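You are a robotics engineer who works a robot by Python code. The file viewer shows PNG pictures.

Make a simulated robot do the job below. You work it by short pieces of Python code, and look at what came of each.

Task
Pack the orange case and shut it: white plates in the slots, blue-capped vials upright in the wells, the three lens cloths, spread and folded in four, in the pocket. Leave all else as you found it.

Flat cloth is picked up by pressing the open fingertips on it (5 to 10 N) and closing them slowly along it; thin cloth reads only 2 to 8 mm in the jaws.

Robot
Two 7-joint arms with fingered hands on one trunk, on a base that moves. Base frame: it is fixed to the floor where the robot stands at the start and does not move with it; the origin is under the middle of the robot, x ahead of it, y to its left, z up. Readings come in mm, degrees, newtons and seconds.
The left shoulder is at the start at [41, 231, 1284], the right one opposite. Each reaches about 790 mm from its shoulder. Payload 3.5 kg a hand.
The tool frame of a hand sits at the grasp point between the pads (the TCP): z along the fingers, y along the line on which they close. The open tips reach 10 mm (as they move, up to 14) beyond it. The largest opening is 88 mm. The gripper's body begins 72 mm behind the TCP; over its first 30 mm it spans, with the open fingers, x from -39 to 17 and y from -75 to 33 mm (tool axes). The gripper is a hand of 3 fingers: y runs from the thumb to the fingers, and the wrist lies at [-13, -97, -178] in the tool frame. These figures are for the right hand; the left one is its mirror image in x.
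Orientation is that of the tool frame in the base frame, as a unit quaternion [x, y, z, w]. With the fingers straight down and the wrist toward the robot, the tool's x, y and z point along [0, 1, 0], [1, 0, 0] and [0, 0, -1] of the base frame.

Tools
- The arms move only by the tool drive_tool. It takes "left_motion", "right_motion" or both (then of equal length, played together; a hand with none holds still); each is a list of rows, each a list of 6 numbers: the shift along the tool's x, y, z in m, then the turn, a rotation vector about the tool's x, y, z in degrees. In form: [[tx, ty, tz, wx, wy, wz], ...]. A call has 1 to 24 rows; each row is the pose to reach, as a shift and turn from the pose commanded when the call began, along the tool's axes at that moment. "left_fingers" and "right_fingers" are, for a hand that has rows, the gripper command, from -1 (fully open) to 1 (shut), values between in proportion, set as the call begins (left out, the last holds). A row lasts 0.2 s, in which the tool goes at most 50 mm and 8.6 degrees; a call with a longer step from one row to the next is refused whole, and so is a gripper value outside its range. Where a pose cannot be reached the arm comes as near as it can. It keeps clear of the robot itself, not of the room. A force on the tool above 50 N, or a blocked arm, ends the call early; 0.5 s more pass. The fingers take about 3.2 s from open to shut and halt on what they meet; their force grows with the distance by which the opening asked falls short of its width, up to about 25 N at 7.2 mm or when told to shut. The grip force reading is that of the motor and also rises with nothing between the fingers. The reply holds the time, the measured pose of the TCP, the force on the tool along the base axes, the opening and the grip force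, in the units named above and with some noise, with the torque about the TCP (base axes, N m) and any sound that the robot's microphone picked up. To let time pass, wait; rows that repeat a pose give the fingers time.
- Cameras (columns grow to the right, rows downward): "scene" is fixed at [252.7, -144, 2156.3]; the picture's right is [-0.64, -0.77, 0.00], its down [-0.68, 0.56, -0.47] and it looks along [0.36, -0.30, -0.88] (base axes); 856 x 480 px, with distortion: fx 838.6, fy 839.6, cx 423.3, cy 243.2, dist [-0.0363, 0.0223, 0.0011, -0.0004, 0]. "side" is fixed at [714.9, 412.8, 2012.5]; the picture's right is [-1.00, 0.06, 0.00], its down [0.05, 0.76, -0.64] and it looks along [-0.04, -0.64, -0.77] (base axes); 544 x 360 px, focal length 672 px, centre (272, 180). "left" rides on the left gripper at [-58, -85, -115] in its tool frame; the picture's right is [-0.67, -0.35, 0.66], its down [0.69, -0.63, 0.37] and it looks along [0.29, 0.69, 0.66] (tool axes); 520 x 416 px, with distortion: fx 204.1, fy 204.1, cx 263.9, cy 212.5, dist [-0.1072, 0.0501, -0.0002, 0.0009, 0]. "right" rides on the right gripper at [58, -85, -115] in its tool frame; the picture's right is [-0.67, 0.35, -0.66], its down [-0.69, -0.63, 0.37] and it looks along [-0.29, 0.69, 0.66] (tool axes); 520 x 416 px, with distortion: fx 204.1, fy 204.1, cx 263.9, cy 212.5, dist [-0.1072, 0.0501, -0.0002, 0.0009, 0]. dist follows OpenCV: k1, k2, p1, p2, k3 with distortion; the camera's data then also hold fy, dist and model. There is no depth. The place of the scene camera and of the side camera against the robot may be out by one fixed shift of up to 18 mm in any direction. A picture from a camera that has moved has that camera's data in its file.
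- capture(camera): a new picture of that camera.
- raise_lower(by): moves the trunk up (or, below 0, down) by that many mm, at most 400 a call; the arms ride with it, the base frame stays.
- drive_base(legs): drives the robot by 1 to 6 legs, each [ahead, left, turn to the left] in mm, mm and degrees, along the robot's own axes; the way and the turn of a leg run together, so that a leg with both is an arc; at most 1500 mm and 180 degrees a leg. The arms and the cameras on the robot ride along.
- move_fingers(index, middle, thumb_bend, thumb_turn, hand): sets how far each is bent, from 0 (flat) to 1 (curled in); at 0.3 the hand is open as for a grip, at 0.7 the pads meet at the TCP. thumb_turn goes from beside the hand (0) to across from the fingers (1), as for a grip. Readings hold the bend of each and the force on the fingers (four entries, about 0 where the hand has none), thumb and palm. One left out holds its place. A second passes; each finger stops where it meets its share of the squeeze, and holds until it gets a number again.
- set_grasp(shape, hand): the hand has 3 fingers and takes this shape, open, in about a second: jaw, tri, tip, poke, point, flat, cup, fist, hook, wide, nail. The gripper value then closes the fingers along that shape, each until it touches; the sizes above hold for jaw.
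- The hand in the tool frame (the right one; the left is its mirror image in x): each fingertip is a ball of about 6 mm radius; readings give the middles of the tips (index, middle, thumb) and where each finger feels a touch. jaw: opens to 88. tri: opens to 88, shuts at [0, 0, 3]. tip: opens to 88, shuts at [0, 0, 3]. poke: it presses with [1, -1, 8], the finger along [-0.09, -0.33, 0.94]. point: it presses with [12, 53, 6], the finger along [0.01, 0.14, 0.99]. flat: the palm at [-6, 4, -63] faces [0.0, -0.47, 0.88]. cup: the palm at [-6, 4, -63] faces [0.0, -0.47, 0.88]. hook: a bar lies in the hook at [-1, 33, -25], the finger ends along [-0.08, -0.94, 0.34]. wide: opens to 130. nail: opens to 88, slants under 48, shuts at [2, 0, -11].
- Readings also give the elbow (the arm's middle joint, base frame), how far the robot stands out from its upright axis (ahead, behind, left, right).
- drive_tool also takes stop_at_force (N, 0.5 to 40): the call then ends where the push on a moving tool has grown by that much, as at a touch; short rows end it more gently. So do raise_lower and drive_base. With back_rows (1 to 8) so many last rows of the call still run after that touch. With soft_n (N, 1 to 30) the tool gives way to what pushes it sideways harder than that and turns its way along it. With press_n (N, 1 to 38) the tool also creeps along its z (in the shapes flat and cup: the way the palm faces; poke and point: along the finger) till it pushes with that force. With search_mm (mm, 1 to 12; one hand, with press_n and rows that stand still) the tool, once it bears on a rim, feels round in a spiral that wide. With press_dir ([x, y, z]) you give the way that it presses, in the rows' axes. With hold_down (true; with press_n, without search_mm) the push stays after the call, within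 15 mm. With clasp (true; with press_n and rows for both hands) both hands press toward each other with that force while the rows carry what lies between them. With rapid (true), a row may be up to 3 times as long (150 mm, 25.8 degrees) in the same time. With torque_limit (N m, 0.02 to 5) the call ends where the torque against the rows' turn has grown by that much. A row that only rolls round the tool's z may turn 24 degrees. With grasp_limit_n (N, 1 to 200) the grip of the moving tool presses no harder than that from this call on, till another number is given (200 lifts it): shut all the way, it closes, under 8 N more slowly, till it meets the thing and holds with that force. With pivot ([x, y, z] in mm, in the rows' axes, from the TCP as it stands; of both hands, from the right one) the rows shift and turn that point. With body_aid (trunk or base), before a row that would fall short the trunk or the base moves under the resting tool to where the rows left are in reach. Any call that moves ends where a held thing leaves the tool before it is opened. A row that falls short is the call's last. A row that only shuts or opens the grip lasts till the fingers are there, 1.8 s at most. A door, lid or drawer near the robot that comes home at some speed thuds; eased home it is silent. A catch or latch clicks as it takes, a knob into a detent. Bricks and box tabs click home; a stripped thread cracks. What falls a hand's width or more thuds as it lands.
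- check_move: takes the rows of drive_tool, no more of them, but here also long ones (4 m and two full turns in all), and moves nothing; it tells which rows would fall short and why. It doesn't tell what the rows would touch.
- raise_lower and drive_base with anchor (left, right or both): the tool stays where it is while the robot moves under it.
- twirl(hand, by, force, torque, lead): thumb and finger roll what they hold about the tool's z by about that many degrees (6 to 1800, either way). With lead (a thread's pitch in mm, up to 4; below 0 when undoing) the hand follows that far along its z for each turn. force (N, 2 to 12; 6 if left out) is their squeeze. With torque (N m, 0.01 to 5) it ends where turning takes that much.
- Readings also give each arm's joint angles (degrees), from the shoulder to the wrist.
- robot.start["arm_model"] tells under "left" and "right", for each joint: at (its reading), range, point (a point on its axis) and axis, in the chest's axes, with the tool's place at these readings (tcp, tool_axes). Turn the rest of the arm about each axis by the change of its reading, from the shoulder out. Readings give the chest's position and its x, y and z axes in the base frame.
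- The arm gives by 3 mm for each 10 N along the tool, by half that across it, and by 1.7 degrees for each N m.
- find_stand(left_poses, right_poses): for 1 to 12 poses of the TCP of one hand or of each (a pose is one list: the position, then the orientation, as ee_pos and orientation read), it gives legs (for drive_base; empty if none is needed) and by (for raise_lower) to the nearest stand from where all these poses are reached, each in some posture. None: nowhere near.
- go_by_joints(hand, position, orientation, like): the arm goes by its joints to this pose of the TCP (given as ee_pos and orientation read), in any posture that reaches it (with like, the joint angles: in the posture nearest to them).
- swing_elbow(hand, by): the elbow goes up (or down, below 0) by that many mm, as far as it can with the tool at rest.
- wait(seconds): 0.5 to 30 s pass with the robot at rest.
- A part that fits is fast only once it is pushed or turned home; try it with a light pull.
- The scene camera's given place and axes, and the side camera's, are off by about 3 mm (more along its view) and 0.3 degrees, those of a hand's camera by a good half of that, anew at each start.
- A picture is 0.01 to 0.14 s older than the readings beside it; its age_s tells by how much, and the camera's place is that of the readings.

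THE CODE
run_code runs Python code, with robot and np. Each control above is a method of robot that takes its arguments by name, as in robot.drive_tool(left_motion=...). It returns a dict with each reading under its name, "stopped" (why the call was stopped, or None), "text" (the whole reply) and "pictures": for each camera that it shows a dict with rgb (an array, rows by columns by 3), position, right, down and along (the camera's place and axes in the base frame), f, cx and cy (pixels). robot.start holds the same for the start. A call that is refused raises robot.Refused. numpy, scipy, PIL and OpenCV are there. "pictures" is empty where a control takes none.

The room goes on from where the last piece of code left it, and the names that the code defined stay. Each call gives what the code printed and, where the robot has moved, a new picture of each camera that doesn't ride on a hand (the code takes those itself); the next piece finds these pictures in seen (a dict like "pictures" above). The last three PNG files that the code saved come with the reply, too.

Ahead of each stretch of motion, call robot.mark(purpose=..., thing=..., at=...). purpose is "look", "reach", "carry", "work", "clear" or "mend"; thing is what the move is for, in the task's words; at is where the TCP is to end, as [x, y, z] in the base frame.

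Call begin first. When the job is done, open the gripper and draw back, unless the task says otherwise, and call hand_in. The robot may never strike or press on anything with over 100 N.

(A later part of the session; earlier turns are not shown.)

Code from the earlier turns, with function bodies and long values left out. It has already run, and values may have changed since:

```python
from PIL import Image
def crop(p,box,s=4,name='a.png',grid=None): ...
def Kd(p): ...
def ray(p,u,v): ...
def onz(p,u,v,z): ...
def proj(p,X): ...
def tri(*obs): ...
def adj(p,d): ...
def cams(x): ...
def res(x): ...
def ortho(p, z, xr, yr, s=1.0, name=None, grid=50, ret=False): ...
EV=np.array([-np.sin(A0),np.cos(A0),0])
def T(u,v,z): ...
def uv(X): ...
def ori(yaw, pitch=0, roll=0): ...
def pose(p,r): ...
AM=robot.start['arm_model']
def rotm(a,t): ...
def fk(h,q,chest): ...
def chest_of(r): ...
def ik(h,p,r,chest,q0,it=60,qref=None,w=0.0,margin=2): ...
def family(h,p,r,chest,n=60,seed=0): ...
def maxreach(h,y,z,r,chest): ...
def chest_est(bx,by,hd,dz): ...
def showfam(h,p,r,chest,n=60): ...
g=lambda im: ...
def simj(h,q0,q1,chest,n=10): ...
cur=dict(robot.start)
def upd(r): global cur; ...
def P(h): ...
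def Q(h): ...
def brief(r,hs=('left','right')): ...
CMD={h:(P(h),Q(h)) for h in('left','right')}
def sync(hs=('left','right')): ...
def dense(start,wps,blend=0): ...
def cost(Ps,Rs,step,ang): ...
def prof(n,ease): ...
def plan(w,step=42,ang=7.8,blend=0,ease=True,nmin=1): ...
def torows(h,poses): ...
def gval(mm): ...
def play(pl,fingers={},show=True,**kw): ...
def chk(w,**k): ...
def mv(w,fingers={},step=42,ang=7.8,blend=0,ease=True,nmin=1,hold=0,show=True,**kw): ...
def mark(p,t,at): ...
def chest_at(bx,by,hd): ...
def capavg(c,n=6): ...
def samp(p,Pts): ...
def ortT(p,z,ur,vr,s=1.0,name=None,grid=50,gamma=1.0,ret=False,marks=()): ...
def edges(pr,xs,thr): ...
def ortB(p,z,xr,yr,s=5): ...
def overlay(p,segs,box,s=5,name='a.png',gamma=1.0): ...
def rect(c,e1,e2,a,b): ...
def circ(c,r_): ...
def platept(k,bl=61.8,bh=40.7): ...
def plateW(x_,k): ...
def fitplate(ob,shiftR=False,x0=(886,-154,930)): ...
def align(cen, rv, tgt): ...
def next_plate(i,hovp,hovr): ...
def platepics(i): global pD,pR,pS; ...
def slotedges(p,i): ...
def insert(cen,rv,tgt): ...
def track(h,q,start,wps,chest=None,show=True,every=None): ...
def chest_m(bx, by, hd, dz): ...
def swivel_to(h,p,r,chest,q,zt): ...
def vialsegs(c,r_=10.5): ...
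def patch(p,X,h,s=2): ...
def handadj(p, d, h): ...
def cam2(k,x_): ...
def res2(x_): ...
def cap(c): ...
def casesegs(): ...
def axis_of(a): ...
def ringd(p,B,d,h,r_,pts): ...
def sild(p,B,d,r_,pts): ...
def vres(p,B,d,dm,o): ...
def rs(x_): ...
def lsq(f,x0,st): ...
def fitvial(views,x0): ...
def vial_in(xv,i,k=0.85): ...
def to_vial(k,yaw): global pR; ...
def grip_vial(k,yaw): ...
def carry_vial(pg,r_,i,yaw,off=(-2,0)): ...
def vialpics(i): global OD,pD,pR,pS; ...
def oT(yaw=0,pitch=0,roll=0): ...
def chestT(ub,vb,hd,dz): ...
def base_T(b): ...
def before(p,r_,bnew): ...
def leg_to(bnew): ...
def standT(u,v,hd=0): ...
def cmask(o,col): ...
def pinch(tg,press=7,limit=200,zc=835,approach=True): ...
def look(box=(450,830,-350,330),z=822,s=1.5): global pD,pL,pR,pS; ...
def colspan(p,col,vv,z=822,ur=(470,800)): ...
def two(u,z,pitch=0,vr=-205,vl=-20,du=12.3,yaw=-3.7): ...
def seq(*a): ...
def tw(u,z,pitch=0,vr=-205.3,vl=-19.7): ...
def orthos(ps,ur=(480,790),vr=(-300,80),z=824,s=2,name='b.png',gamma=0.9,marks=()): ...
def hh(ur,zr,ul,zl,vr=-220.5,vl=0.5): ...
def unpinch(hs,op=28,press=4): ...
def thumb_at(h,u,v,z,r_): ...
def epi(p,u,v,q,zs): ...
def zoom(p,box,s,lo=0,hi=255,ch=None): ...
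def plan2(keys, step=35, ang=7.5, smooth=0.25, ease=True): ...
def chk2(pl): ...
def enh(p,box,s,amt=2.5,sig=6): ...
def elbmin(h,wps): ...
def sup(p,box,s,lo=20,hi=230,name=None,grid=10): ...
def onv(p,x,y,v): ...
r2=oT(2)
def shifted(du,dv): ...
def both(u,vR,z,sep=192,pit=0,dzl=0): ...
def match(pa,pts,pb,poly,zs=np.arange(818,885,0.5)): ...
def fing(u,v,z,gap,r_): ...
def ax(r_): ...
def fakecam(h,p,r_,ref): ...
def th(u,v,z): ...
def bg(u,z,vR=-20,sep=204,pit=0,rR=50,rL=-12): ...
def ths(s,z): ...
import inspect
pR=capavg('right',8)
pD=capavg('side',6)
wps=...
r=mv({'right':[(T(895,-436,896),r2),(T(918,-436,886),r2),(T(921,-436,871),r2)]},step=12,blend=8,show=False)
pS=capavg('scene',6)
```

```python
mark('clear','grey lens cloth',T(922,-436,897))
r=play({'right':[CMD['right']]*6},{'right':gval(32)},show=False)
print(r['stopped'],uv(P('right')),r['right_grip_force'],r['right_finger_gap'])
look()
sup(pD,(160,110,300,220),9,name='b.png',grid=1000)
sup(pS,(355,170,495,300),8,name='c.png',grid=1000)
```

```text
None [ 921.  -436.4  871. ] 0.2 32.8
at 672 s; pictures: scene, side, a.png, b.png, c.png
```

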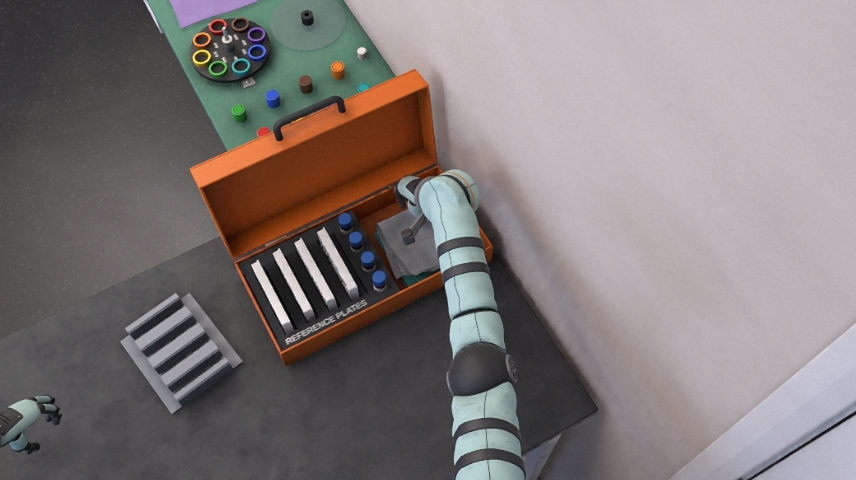

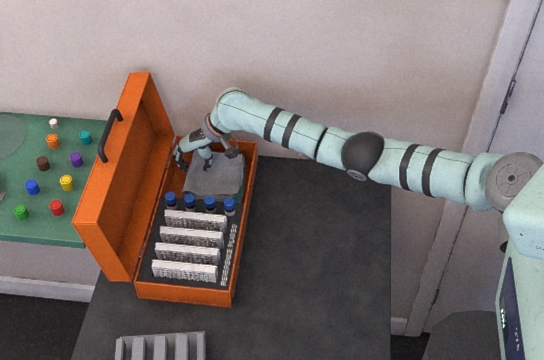

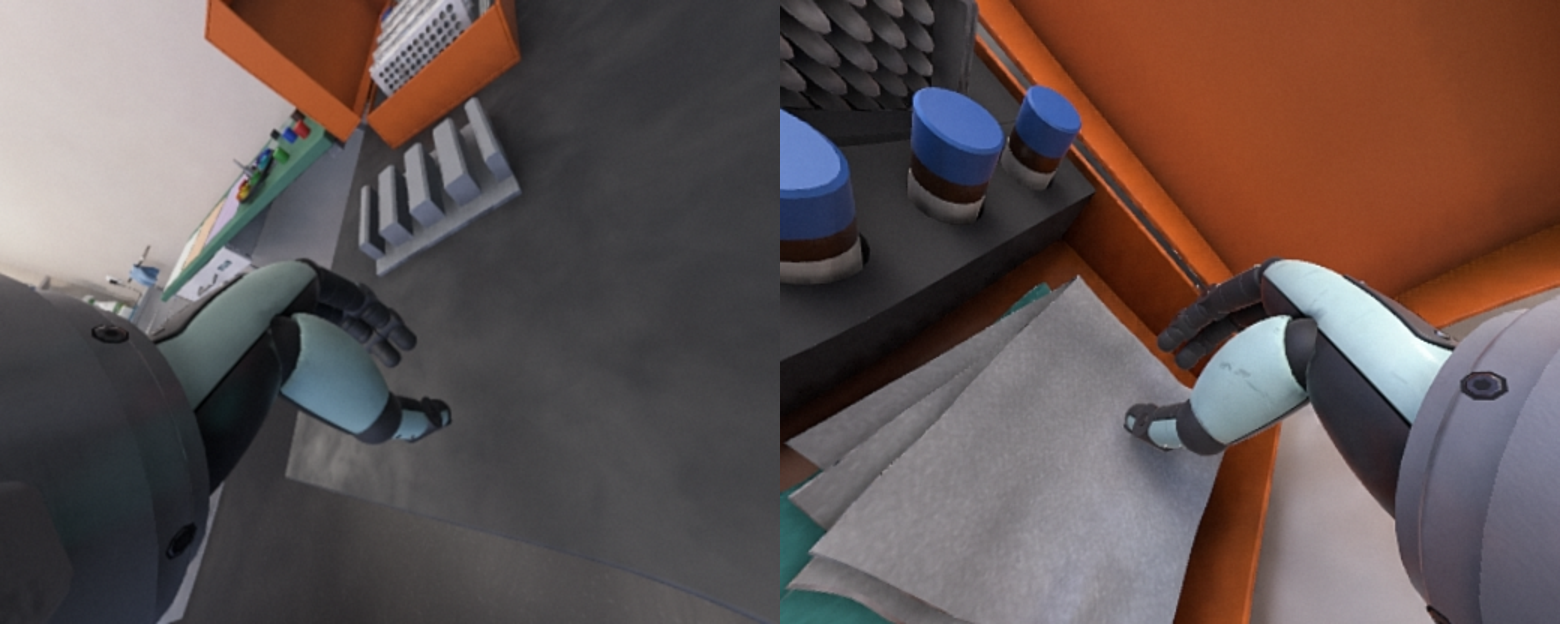

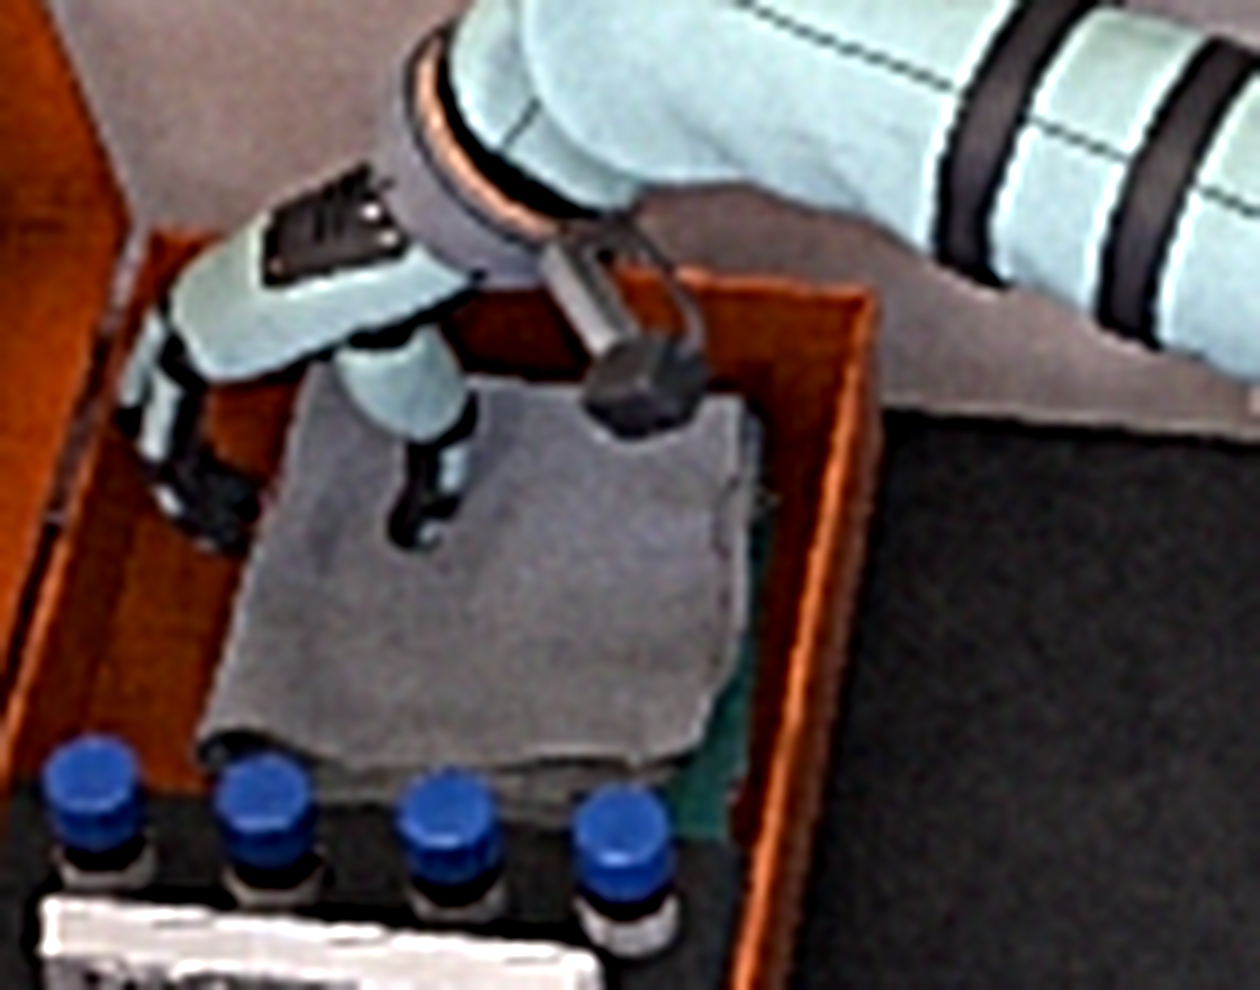

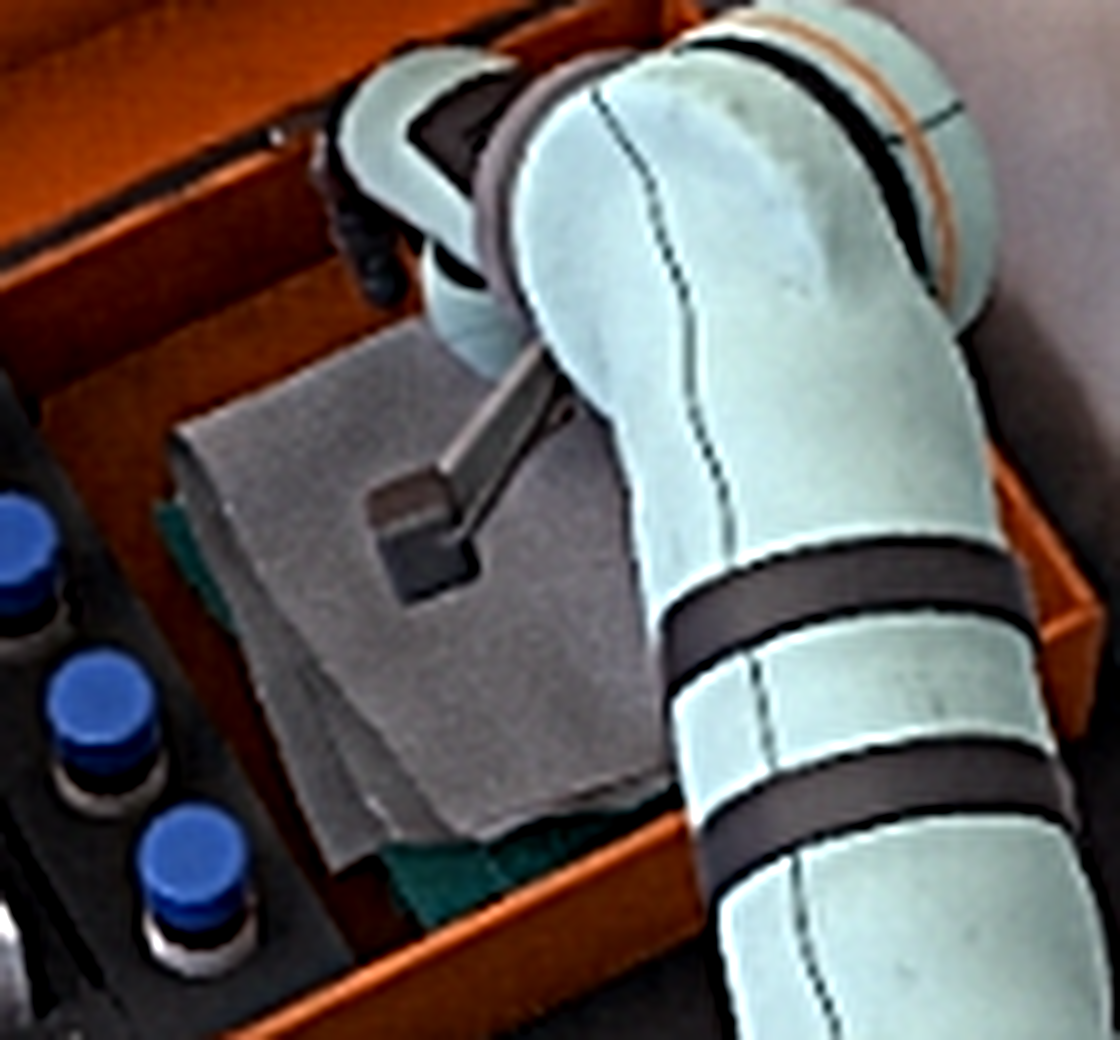

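```python
pS=capavg('scene',10);pD=capavg('side',10);pR0=capavg('right',6)
sup(pS,(260,80,360,155),13,name='a.png',grid=5)
sup(pD,(85,98,140,172),14,name='b.png',grid=5)
sup(pR0,(110,0,330,215),5,name='c.png',grid=10)
```

```text
at 672 s; pictures: a.png, b.png, c.png
```

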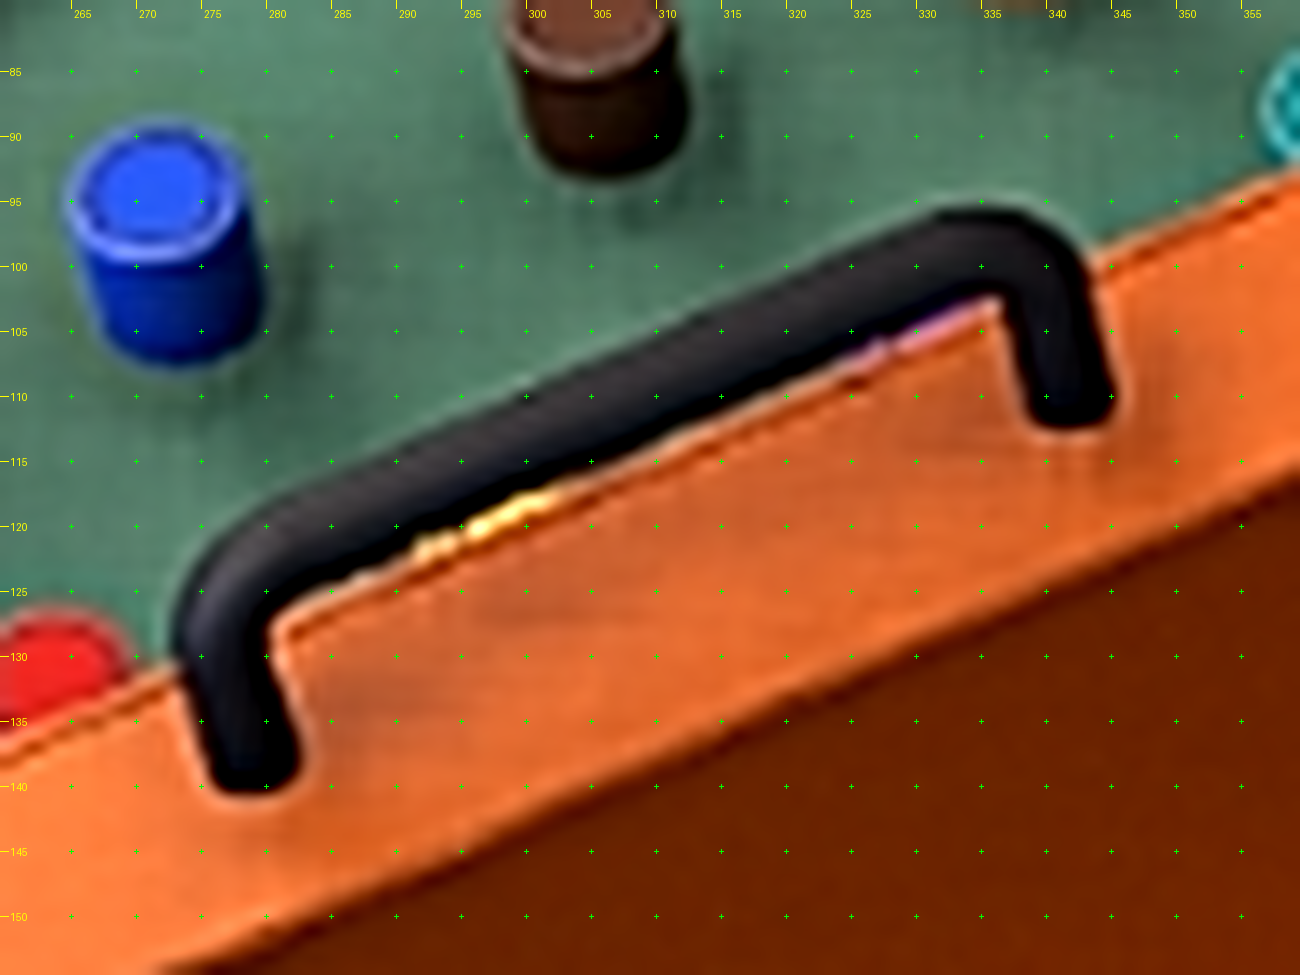

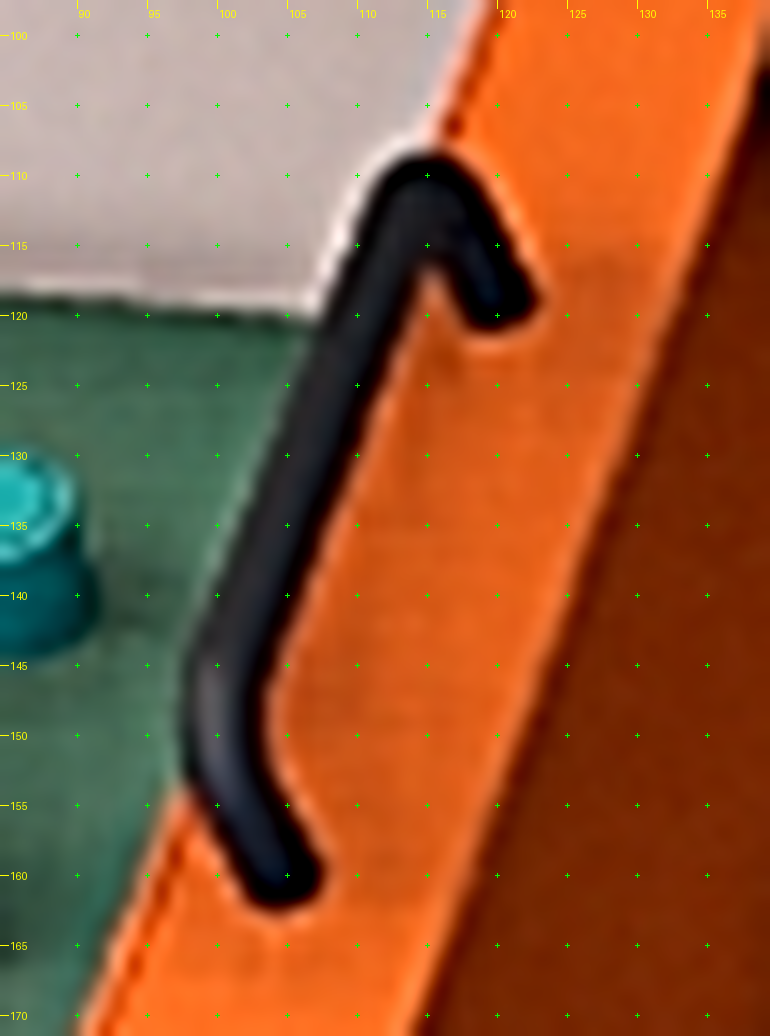

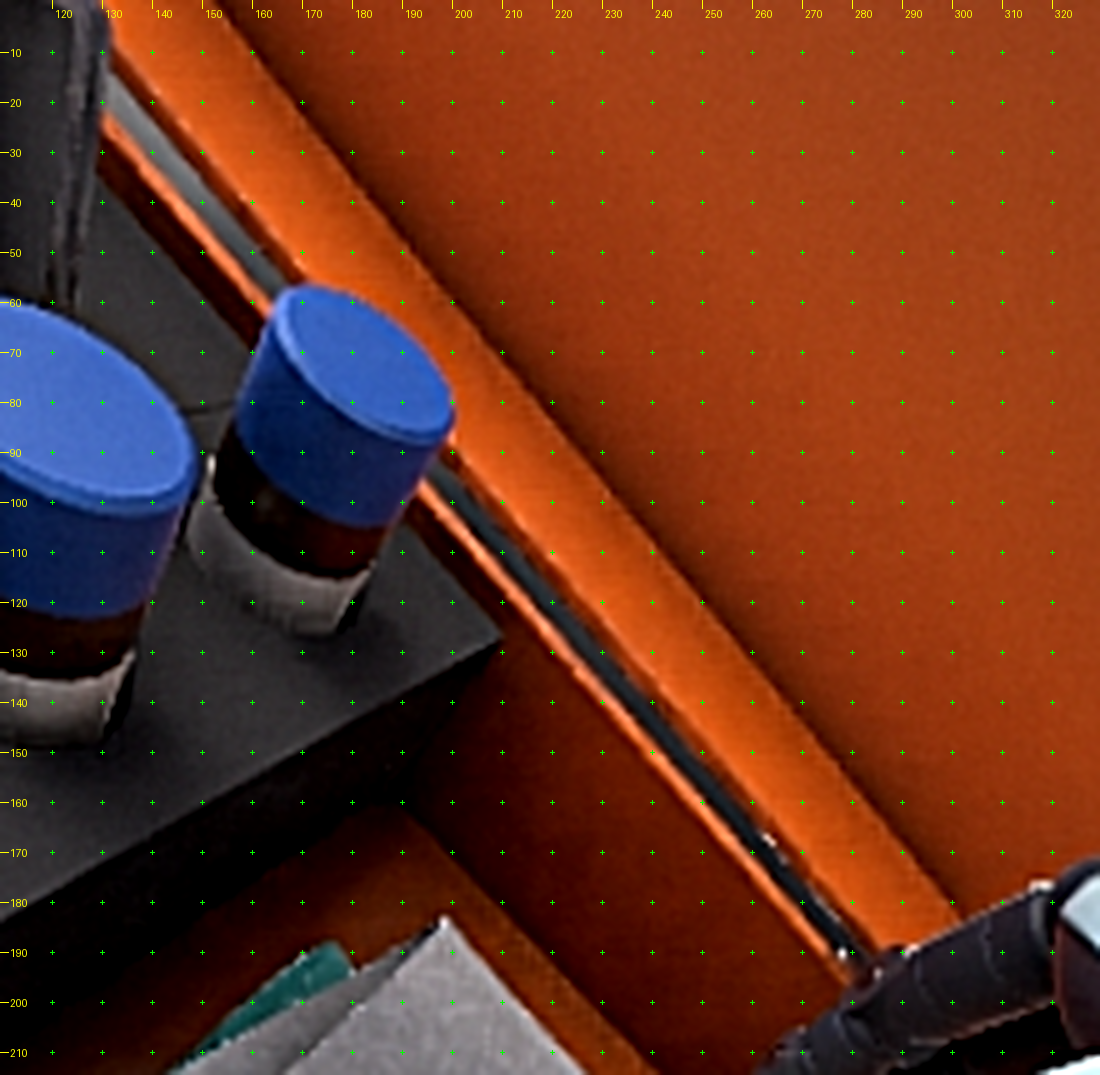

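```python
def tiles(items,s=14,half=14,name='a.png'):
    from PIL import ImageDraw
    n=len(items);nc=4;W=2*half*s
    im=Image.new('RGB',(W*nc,W*((n+nc-1)//nc)))
    for i,(p,x,y) in enumerate(items):
        sup(p,(x-half,y-half,x+half,y+half),s,name='t_.png',grid=5)
        im.paste(Image.open('t_.png').convert('RGB'),(W*(i%nc),W*(i//nc)))
    im.save(name)
tiles([(pS,191,168),(pS,200,188),(pS,417,70),(pS,428,84),(pS,234,260),(pS,438,166),(pS,281,352),(pS,492,247)],name='a.png')
tiles([(pD,73,222),(pD,95,224),(pD,130,73),(pD,148,73),(pD,135,283),(pD,175,137),(pD,232,292),(pD,257,143)],name='b.png')
import os;os.remove('t_.png')
```

```text
at 672 s; pictures: a.png, b.png
```

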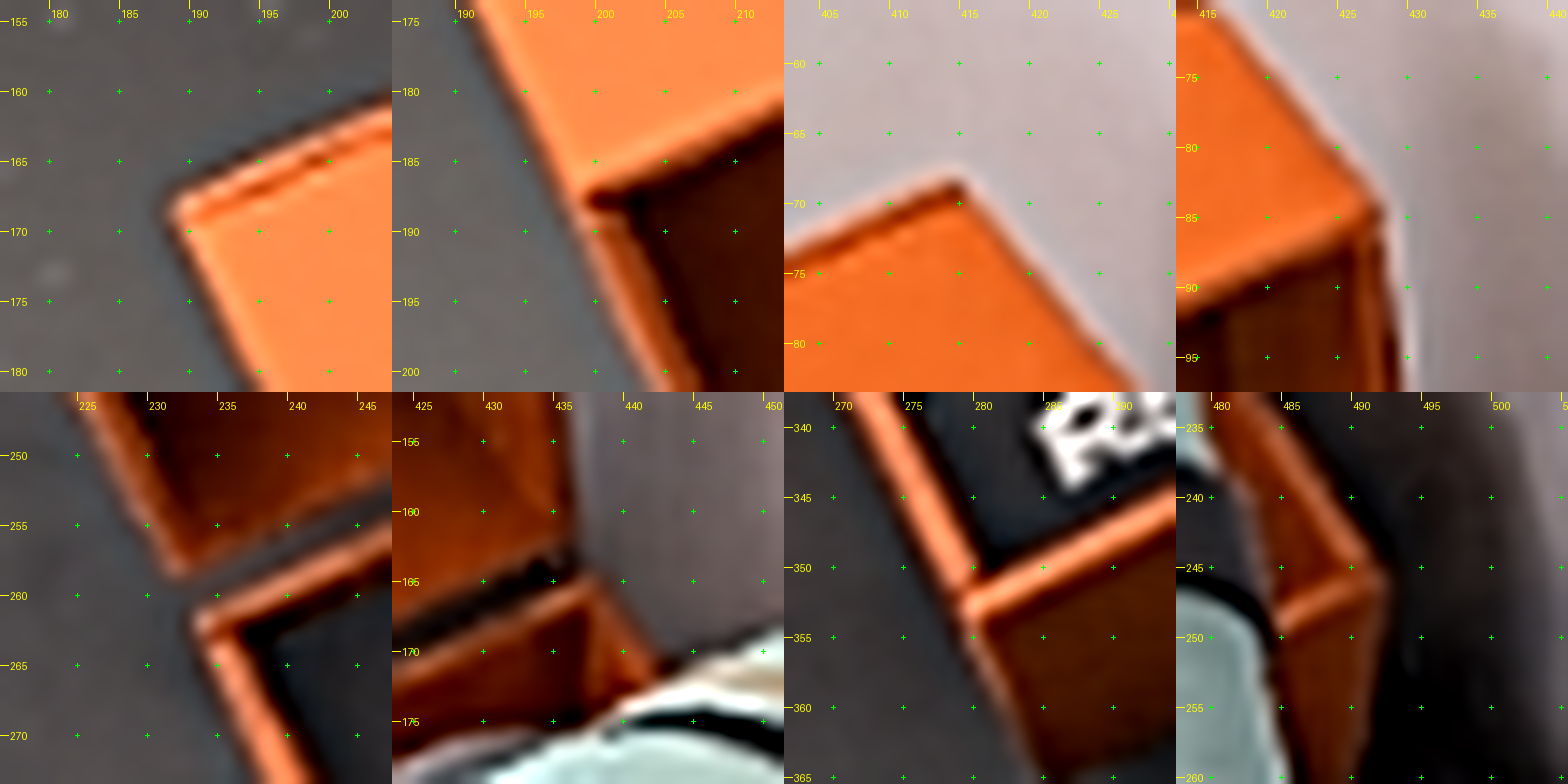

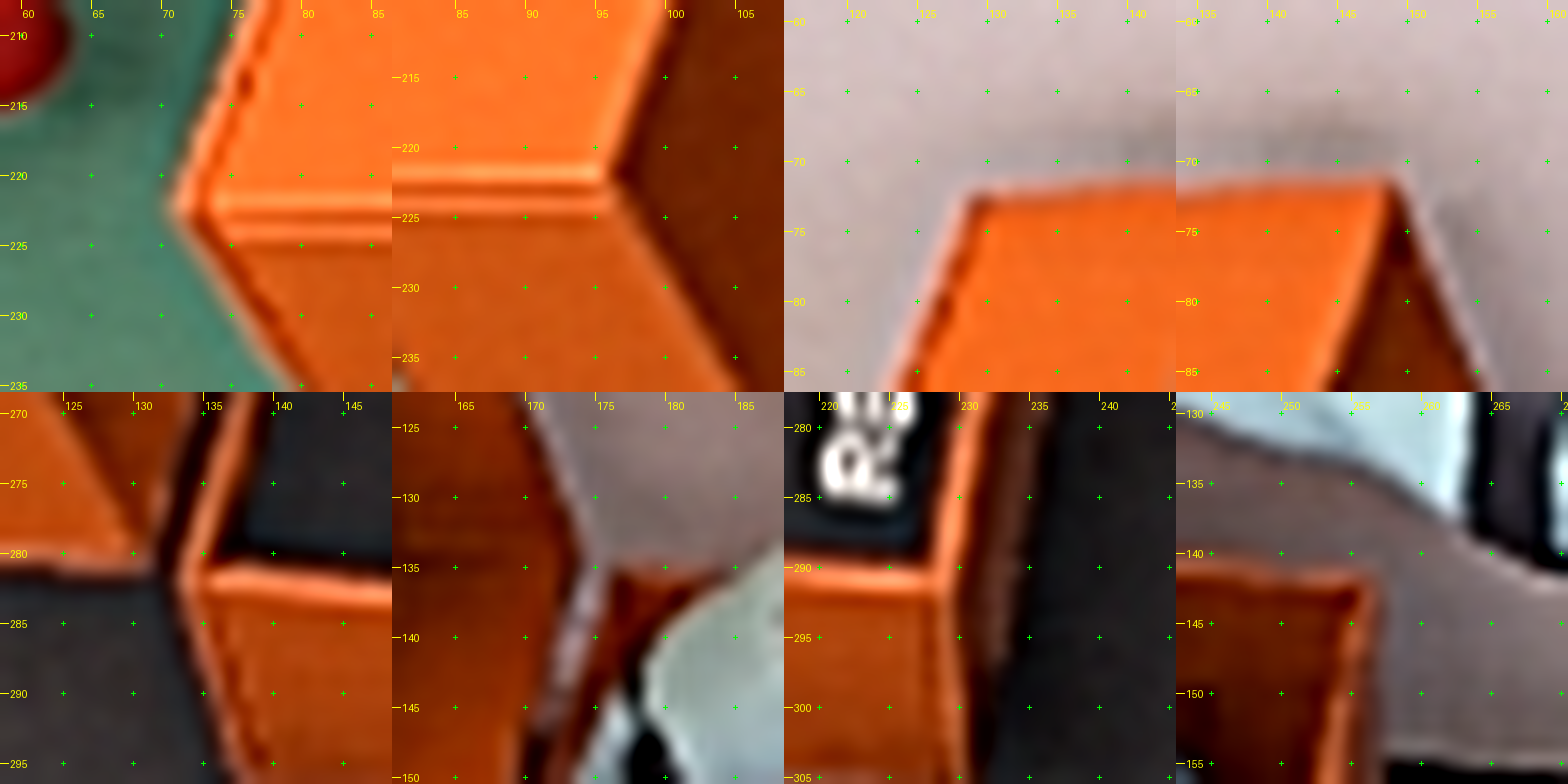

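```python
obs={'lid outer L':((188.5,168),(70.8,222.5)),'lid rim L':((198.3,187.3),(96.2,222.8)),'lid outer R':((415.2,68.3),(128.6,72.2)),'lid rim R':((428.3,84),(149,71.3)),
'lid heel L':((232,258.8),(131.5,281.3)),'lid heel R':((436.7,162),(174,134.5)),
'case back L':((233.3,261.6),(133.2,282.6)),'case back R':((437.6,164.2),(176,135.3)),'case front L':((279.3,353.8),(229.5,291.8)),'case front R':((492.3,245.7),(257,141.5)),
'foot L':((279.1,137.8),(104.5,160)),'foot R':((341.9,109.8),(120,118.8))}
PT={}
for k,(a,b) in obs.items():
    X,e=tri((pS,*a),(pD,*b));PT[k]=uv(X);print(k,uv(X),e)
# handle bar: intersect the planes of its centre line
def plane(p,a,b):
    o,r1=ray(p,*a);_,r2_=ray(p,*b);n=np.cross(r1,r2_);return o,n/np.linalg.norm(n)
o1,n1=plane(pS,(290,117.3),(325,102.2));o2,n2=plane(pD,(102.6,140),(110.2,120))
for v_ in (-290,-323,-356):
    A=np.array([n1,n2,EV]);X=np.linalg.solve(A,[n1@o1,n2@o2,EV@T(0,v_,0)]);print('bar',uv(X))
```

```text
lid outer L [1063.4 -124.4 1063. ] [0.2, 0.2]
lid rim L [1016.9 -124.  1070.9] [0.8, 0.8]
lid outer R [1062.4 -524.2 1062.3] [0.2, 0.2]
lid rim R [1017.3 -523.6 1070.2] [0.5, 0.5]
lid heel L [ 985.8 -124.8  882.8] [0.4, 0.4]
lid heel R [ 986.1 -524.5  880.6] [0.4, 0.4]
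case back L [ 982.9 -124.9  877.9] [0.0, 0.0]
case back R [ 981.6 -523.9  879.4] [0.7, 0.7]
case front L [ 792.9 -123.7  881.2] [0.2, 0.2]
case front R [ 791.4 -522.8  881.7] [0.7, 0.7]
foot L [1042.4 -269.4 1067.9] [0.4, 0.4]
foot R [1041.7 -379.1 1068.5] [0.1, 0.1]
bar [1045.8 -290.  1100.3]
bar [1046.3 -323.  1099.1]
bar [1046.9 -356.  1097.9]
at 672 s; pictures: none, as the robot has not moved
```

```python
HU,HZ=984.8,879.7;RB=227.8;A0=15.7;A1=A0-99.5;VB=-324
def barp(a): return T(HU+RB*np.sin(np.radians(a)),VB,HZ+RB*np.cos(np.radians(a)))
def lidpose(a,p0=35,p1=58,deep=3,back=0):
    pit=p0+(p1-p0)*(A0-a)/(A0-A1);r_=oT(0,pit)
    return (barp(a)+r_.apply([0,0,deep-back]),r_)
app=[(T(921,-436,898),r2),(T(885,-425,955),oT(2,8)),(T(905,-365,1090),oT(1,24)),(T(975,-326,1152),oT(0,34)),lidpose(A0,back=42)]
arc=[lidpose(a) for a in np.linspace(A0,A1,11)]
print(chk({'right':app+arc[:1]}))
q=track('right',cur['right_joint angles'],CMD['right'],app+arc)
print(AM['right']['range'])
```

```text
every row is in reach
[ 921. -436.  898.] q [ 63.  40.   8.  34.  57. -75.  -3.] err 0.1 el [ 557. -348. 1064.] wr [ 825. -452. 1076.]
[ 885. -425.  955.] q [ 47.  40.  14.  68.  63. -88.  13.] err 0.2 el [ 508. -374. 1008.] wr [ 765. -442. 1118.]
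[ 905. -365. 1090.] q [ 53.  39.  14.  84.  59. -90.  25.] err 0.2 el [ 529. -361. 1024.] wr [ 744. -380. 1213.]
[ 975. -326. 1152.] q [ 66.  36.   8.  71.  47. -74.  20.] err 0.1 el [ 570. -326. 1068.] wr [ 795. -339. 1245.]
[1024. -324. 1131.] q [ 72.  34.   5.  52.  43. -58.  11.] err 0.0 el [ 586. -308. 1095.] wr [ 843. -337. 1221.]
[1048. -324. 1096.] q [ 76.  33.   3.  39.  42. -46.   3.] err 0.1 el [ 593. -296. 1109.] wr [ 867. -337. 1187.]
[1009. -324. 1104.] q [ 64.  34.   6.  62.  42. -56.  13.] err 0.1 el [ 569. -317. 1056.] wr [ 825. -337. 1187.]
[ 970. -324. 1105.] q [ 56.  34.   8.  78.  42. -62.  19.] err 0.1 el [ 544. -332. 1019.] wr [ 782. -337. 1180.]
[ 931. -324. 1098.] q [ 47.  33.  10.  90.  42. -64.  22.] err 0.0 el [ 516. -342.  987.] wr [ 740. -337. 1166.]
[ 894. -324. 1086.] q [ 39.  32.  12. 101.  41. -64.  24.] err 0.0 el [ 483. -348.  958.] wr [ 700. -337. 1146.]
[ 859. -324. 1066.] q [ 31.  31.  14. 109.  40. -62.  23.] err 0.0 el [ 447. -350.  931.] wr [ 664. -337. 1119.]
[ 829. -324. 1042.] q [ 23.  28.  15. 115.  38. -56.  21.] err 0.0 el [ 406. -347.  907.] wr [ 631. -337. 1086.]
[ 803. -324. 1012.] q [ 15.  26.  15. 118.  35. -47.  18.] err 0.0 el [ 365. -340.  889.] wr [ 604. -337. 1048.]
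[ 783. -324.  978.] q [  8.  23.  14. 119.  33. -37.  12.] err 0.0 el [ 325. -332.  878.] wr [ 582. -337. 1006.]
[ 768. -324.  941.] q [  2.  22.  12. 116.  30. -24.   6.] err 0.0 el [ 294. -326.  873.] wr [ 567. -337.  962.]
[ 761. -324.  903.] q [ -1.  22.   9. 111.  27. -10.   1.] err 0.0 el [ 275. -324.  873.] wr [ 559. -337.  915.]
min elbow v -374.0
[[-66.0, 170.0], [-23.0, 147.0], [-147.0, 147.0], [2.0, 144.0], [-164.0, 164.0], [-164.0, 164.0], [-172.0, 172.0]]
at 672 s; pictures: scene, side
```

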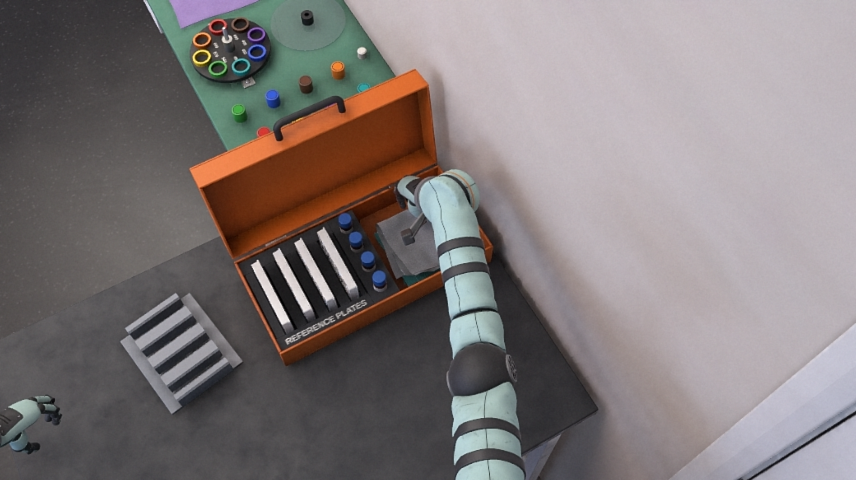

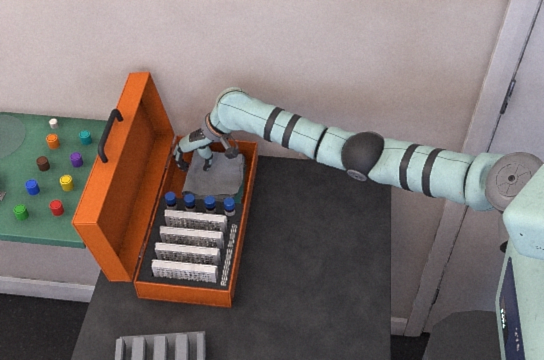

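```python
def lidpose(a,p0=35,p1=48,deep=3,back=0):
    pit=p0+(p1-p0)*(A0-a)/(A0-A1);r_=oT(0,pit)
    return (barp(a)+r_.apply([0,0,deep-back]),r_)
app=[(T(919,-436,900),r2),(T(885,-425,955),oT(2,8)),(T(905,-365,1090),oT(1,24)),(T(975,-326,1152),oT(0,34)),lidpose(A0,back=42)]
mark('reach','orange case',app[-1][0])
r=mv({'right':app},step=34,blend=20,show=False)
print(r['stopped'],uv(P('right')),r['right_finger_gap'],r['right_wrist_force'],uv(r['right_elbow']),r['right_joint angles'])
pR=capavg('right',6);pD=capavg('side',8);pS=capavg('scene',6)
sup(pR,(0,0,520,416),2,lo=10,hi=245,name='a.png',grid=20)
sup(pD,(130,125,270,310),7,name='b.png',grid=1000)
```

```text
None [1024.5 -323.7 1130.1] 32.8 [-2.4, -0.7, 0.5] [ 583.6 -309.4 1094. ] [72.2, 34.2, 5.0, 53.5, 42.8, -58.6, 11.6]
at 676 s; pictures: scene, side, a.png, b.png
```

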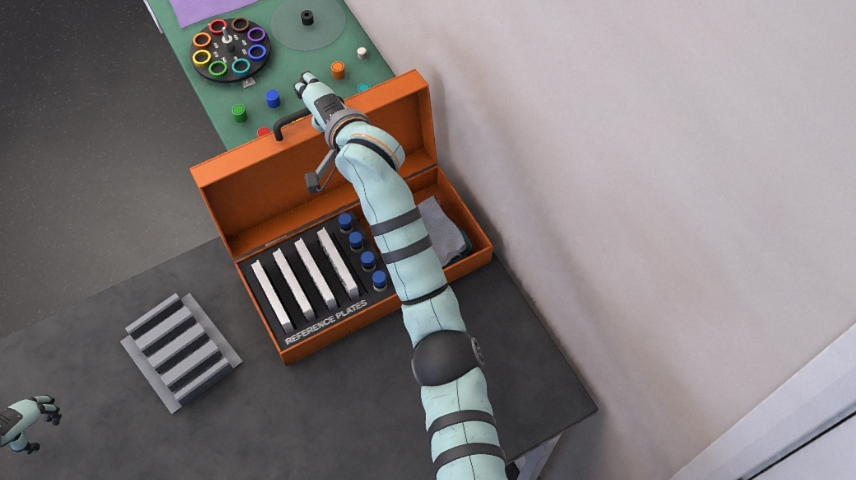

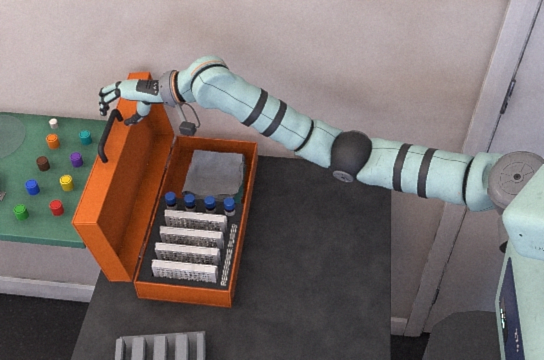

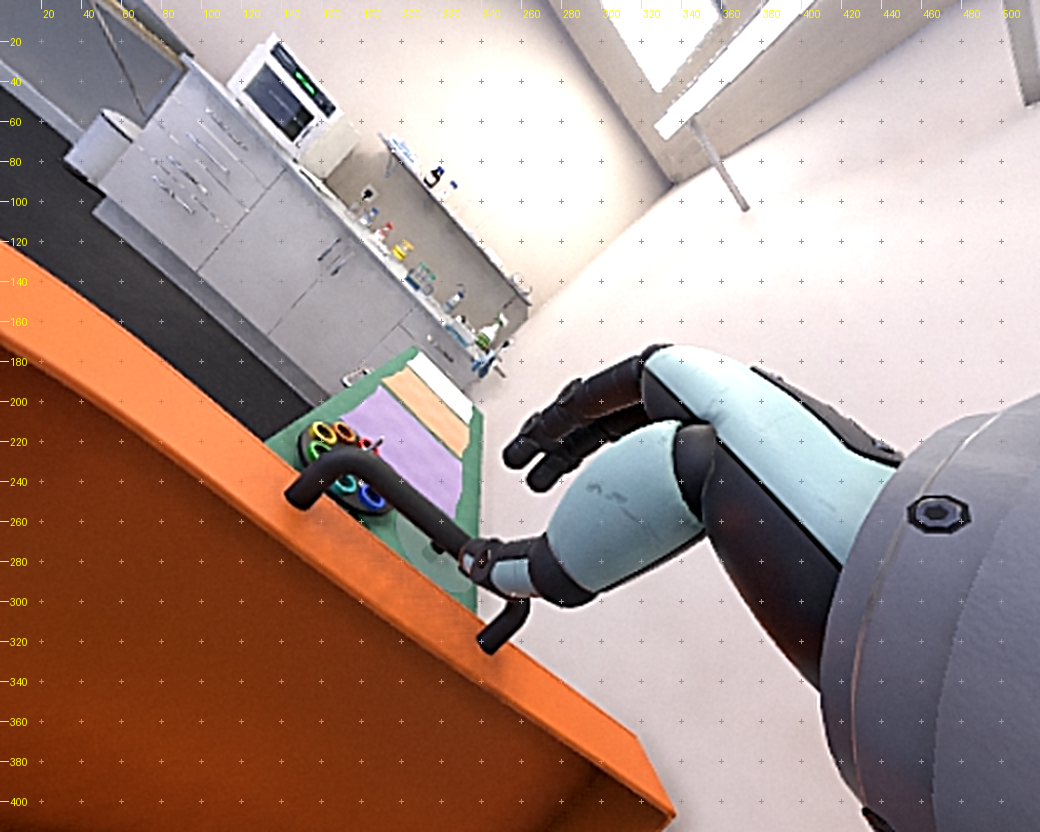

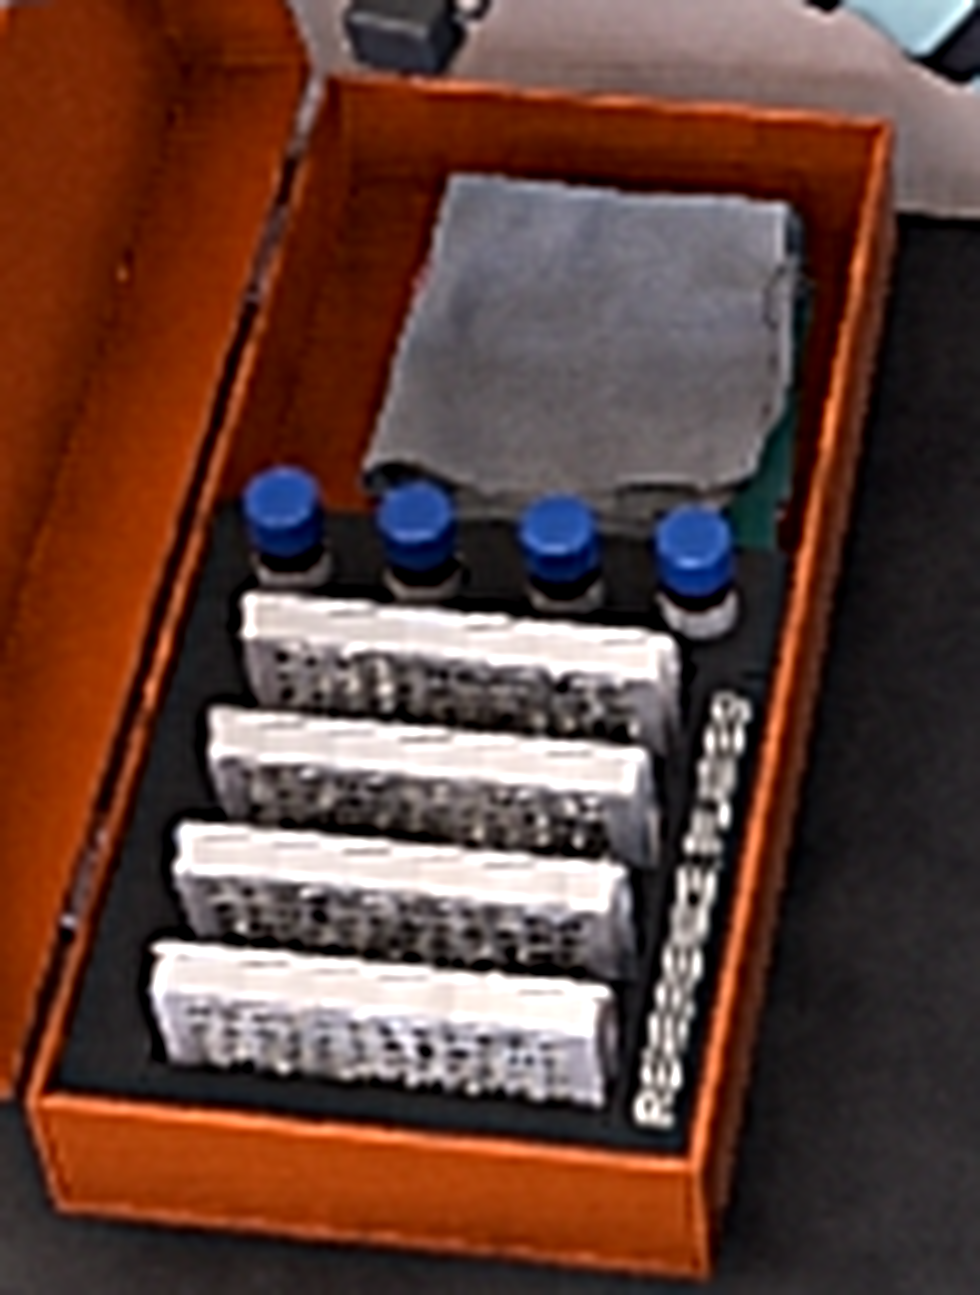

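```python
from PIL import ImageDraw
box=(130,205,290,340);s=8
im=sup(pR,box,s,lo=10,hi=230,grid=10);d=ImageDraw.Draw(im)
for X in [T(1046.3,v_,1099) for v_ in (-285,-300,-324,-350,-365)]+[T(*PT['foot L']),T(*PT['foot R'])]:
    x,y=proj(pR,X);cx,cy=(x-box[0]+.5)*s,(y-box[1]+.5)*s;d.ellipse([cx-4,cy-4,cx+4,cy+4],outline=(255,0,0),width=2)
im.save('a.png')
print(cur['right_fingertips'])
```

```text
[[5.1, 22.3, 2.4], [-8.7, 21.9, 3.7], [0.1, -21.9, 2.0]]
at 676 s; pictures: a.png
```

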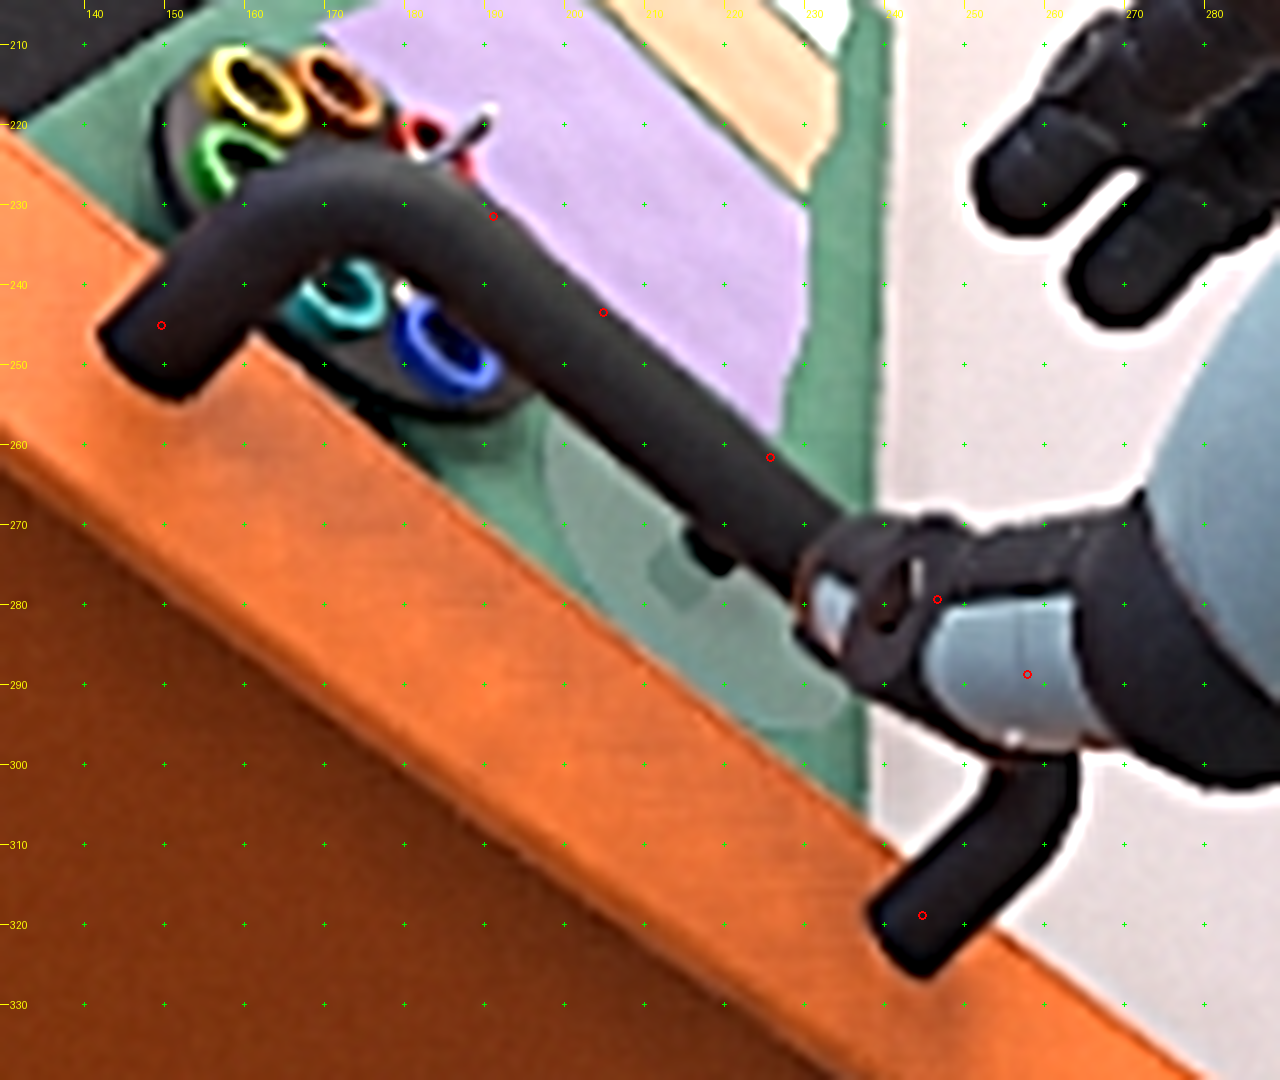

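```python
o3,n3=plane(pR,(195,241.7),(225,267))
for nm,(oa,na) in {'scene':(o1,n1),'side':(o2,n2)}.items():
    A=np.array([na,n3,EV]);X=np.linalg.solve(A,[na@oa,n3@o3,EV@T(0,-324,0)]);print(nm,uv(X))
for k,xy in {'foot L':(147.3,249.3),'foot R':(241.8,321.8),'lid rim R':(338,406.5),'lid outer R':(318.5,367.3)}.items():
    a,b=obs[k];X,e=tri((pS,*a),(pD,*b),(pR,*xy));print(k,uv(X),e)
# where the fixed cameras see the fingertips, against the readings
tips=[P('right')+Q('right').apply(t) for t in cur['right_fingertips']]
for p,nm,box,s in ((pD,'a.png',(90,70,160,135),14),(pS,'b.png',(275,60,345,135),13)):
    im=sup(p,box,s,grid=10);d=ImageDraw.Draw(im)
    for X in tips:
        x,y=proj(p,X);cx,cy=(x-box[0]+.5)*s,(y-box[1]+.5)*s;rr=6*p['f']/np.linalg.norm(X-p['position'])*s;d.ellipse([cx-rr,cy-rr,cx+rr,cy+rr],outline=(255,0,0),width=2)
    im.save(nm)
```

```text
scene [1051.6 -324.  1091.9]
side [1049.  -324.  1093.2]
foot L [1043.4 -270.5 1064.8] [1.1, 1.4, 1.6]
foot R [1043.  -380.6 1064.9] [1.1, 1.6, 1.7]
lid rim R [1017.9 -524.8 1068. ] [1.3, 0.6, 1.1]
lid outer R [1062.9 -525.3 1060.6] [0.8, 0.8, 1.1]
at 676 s; pictures: a.png, b.png
```

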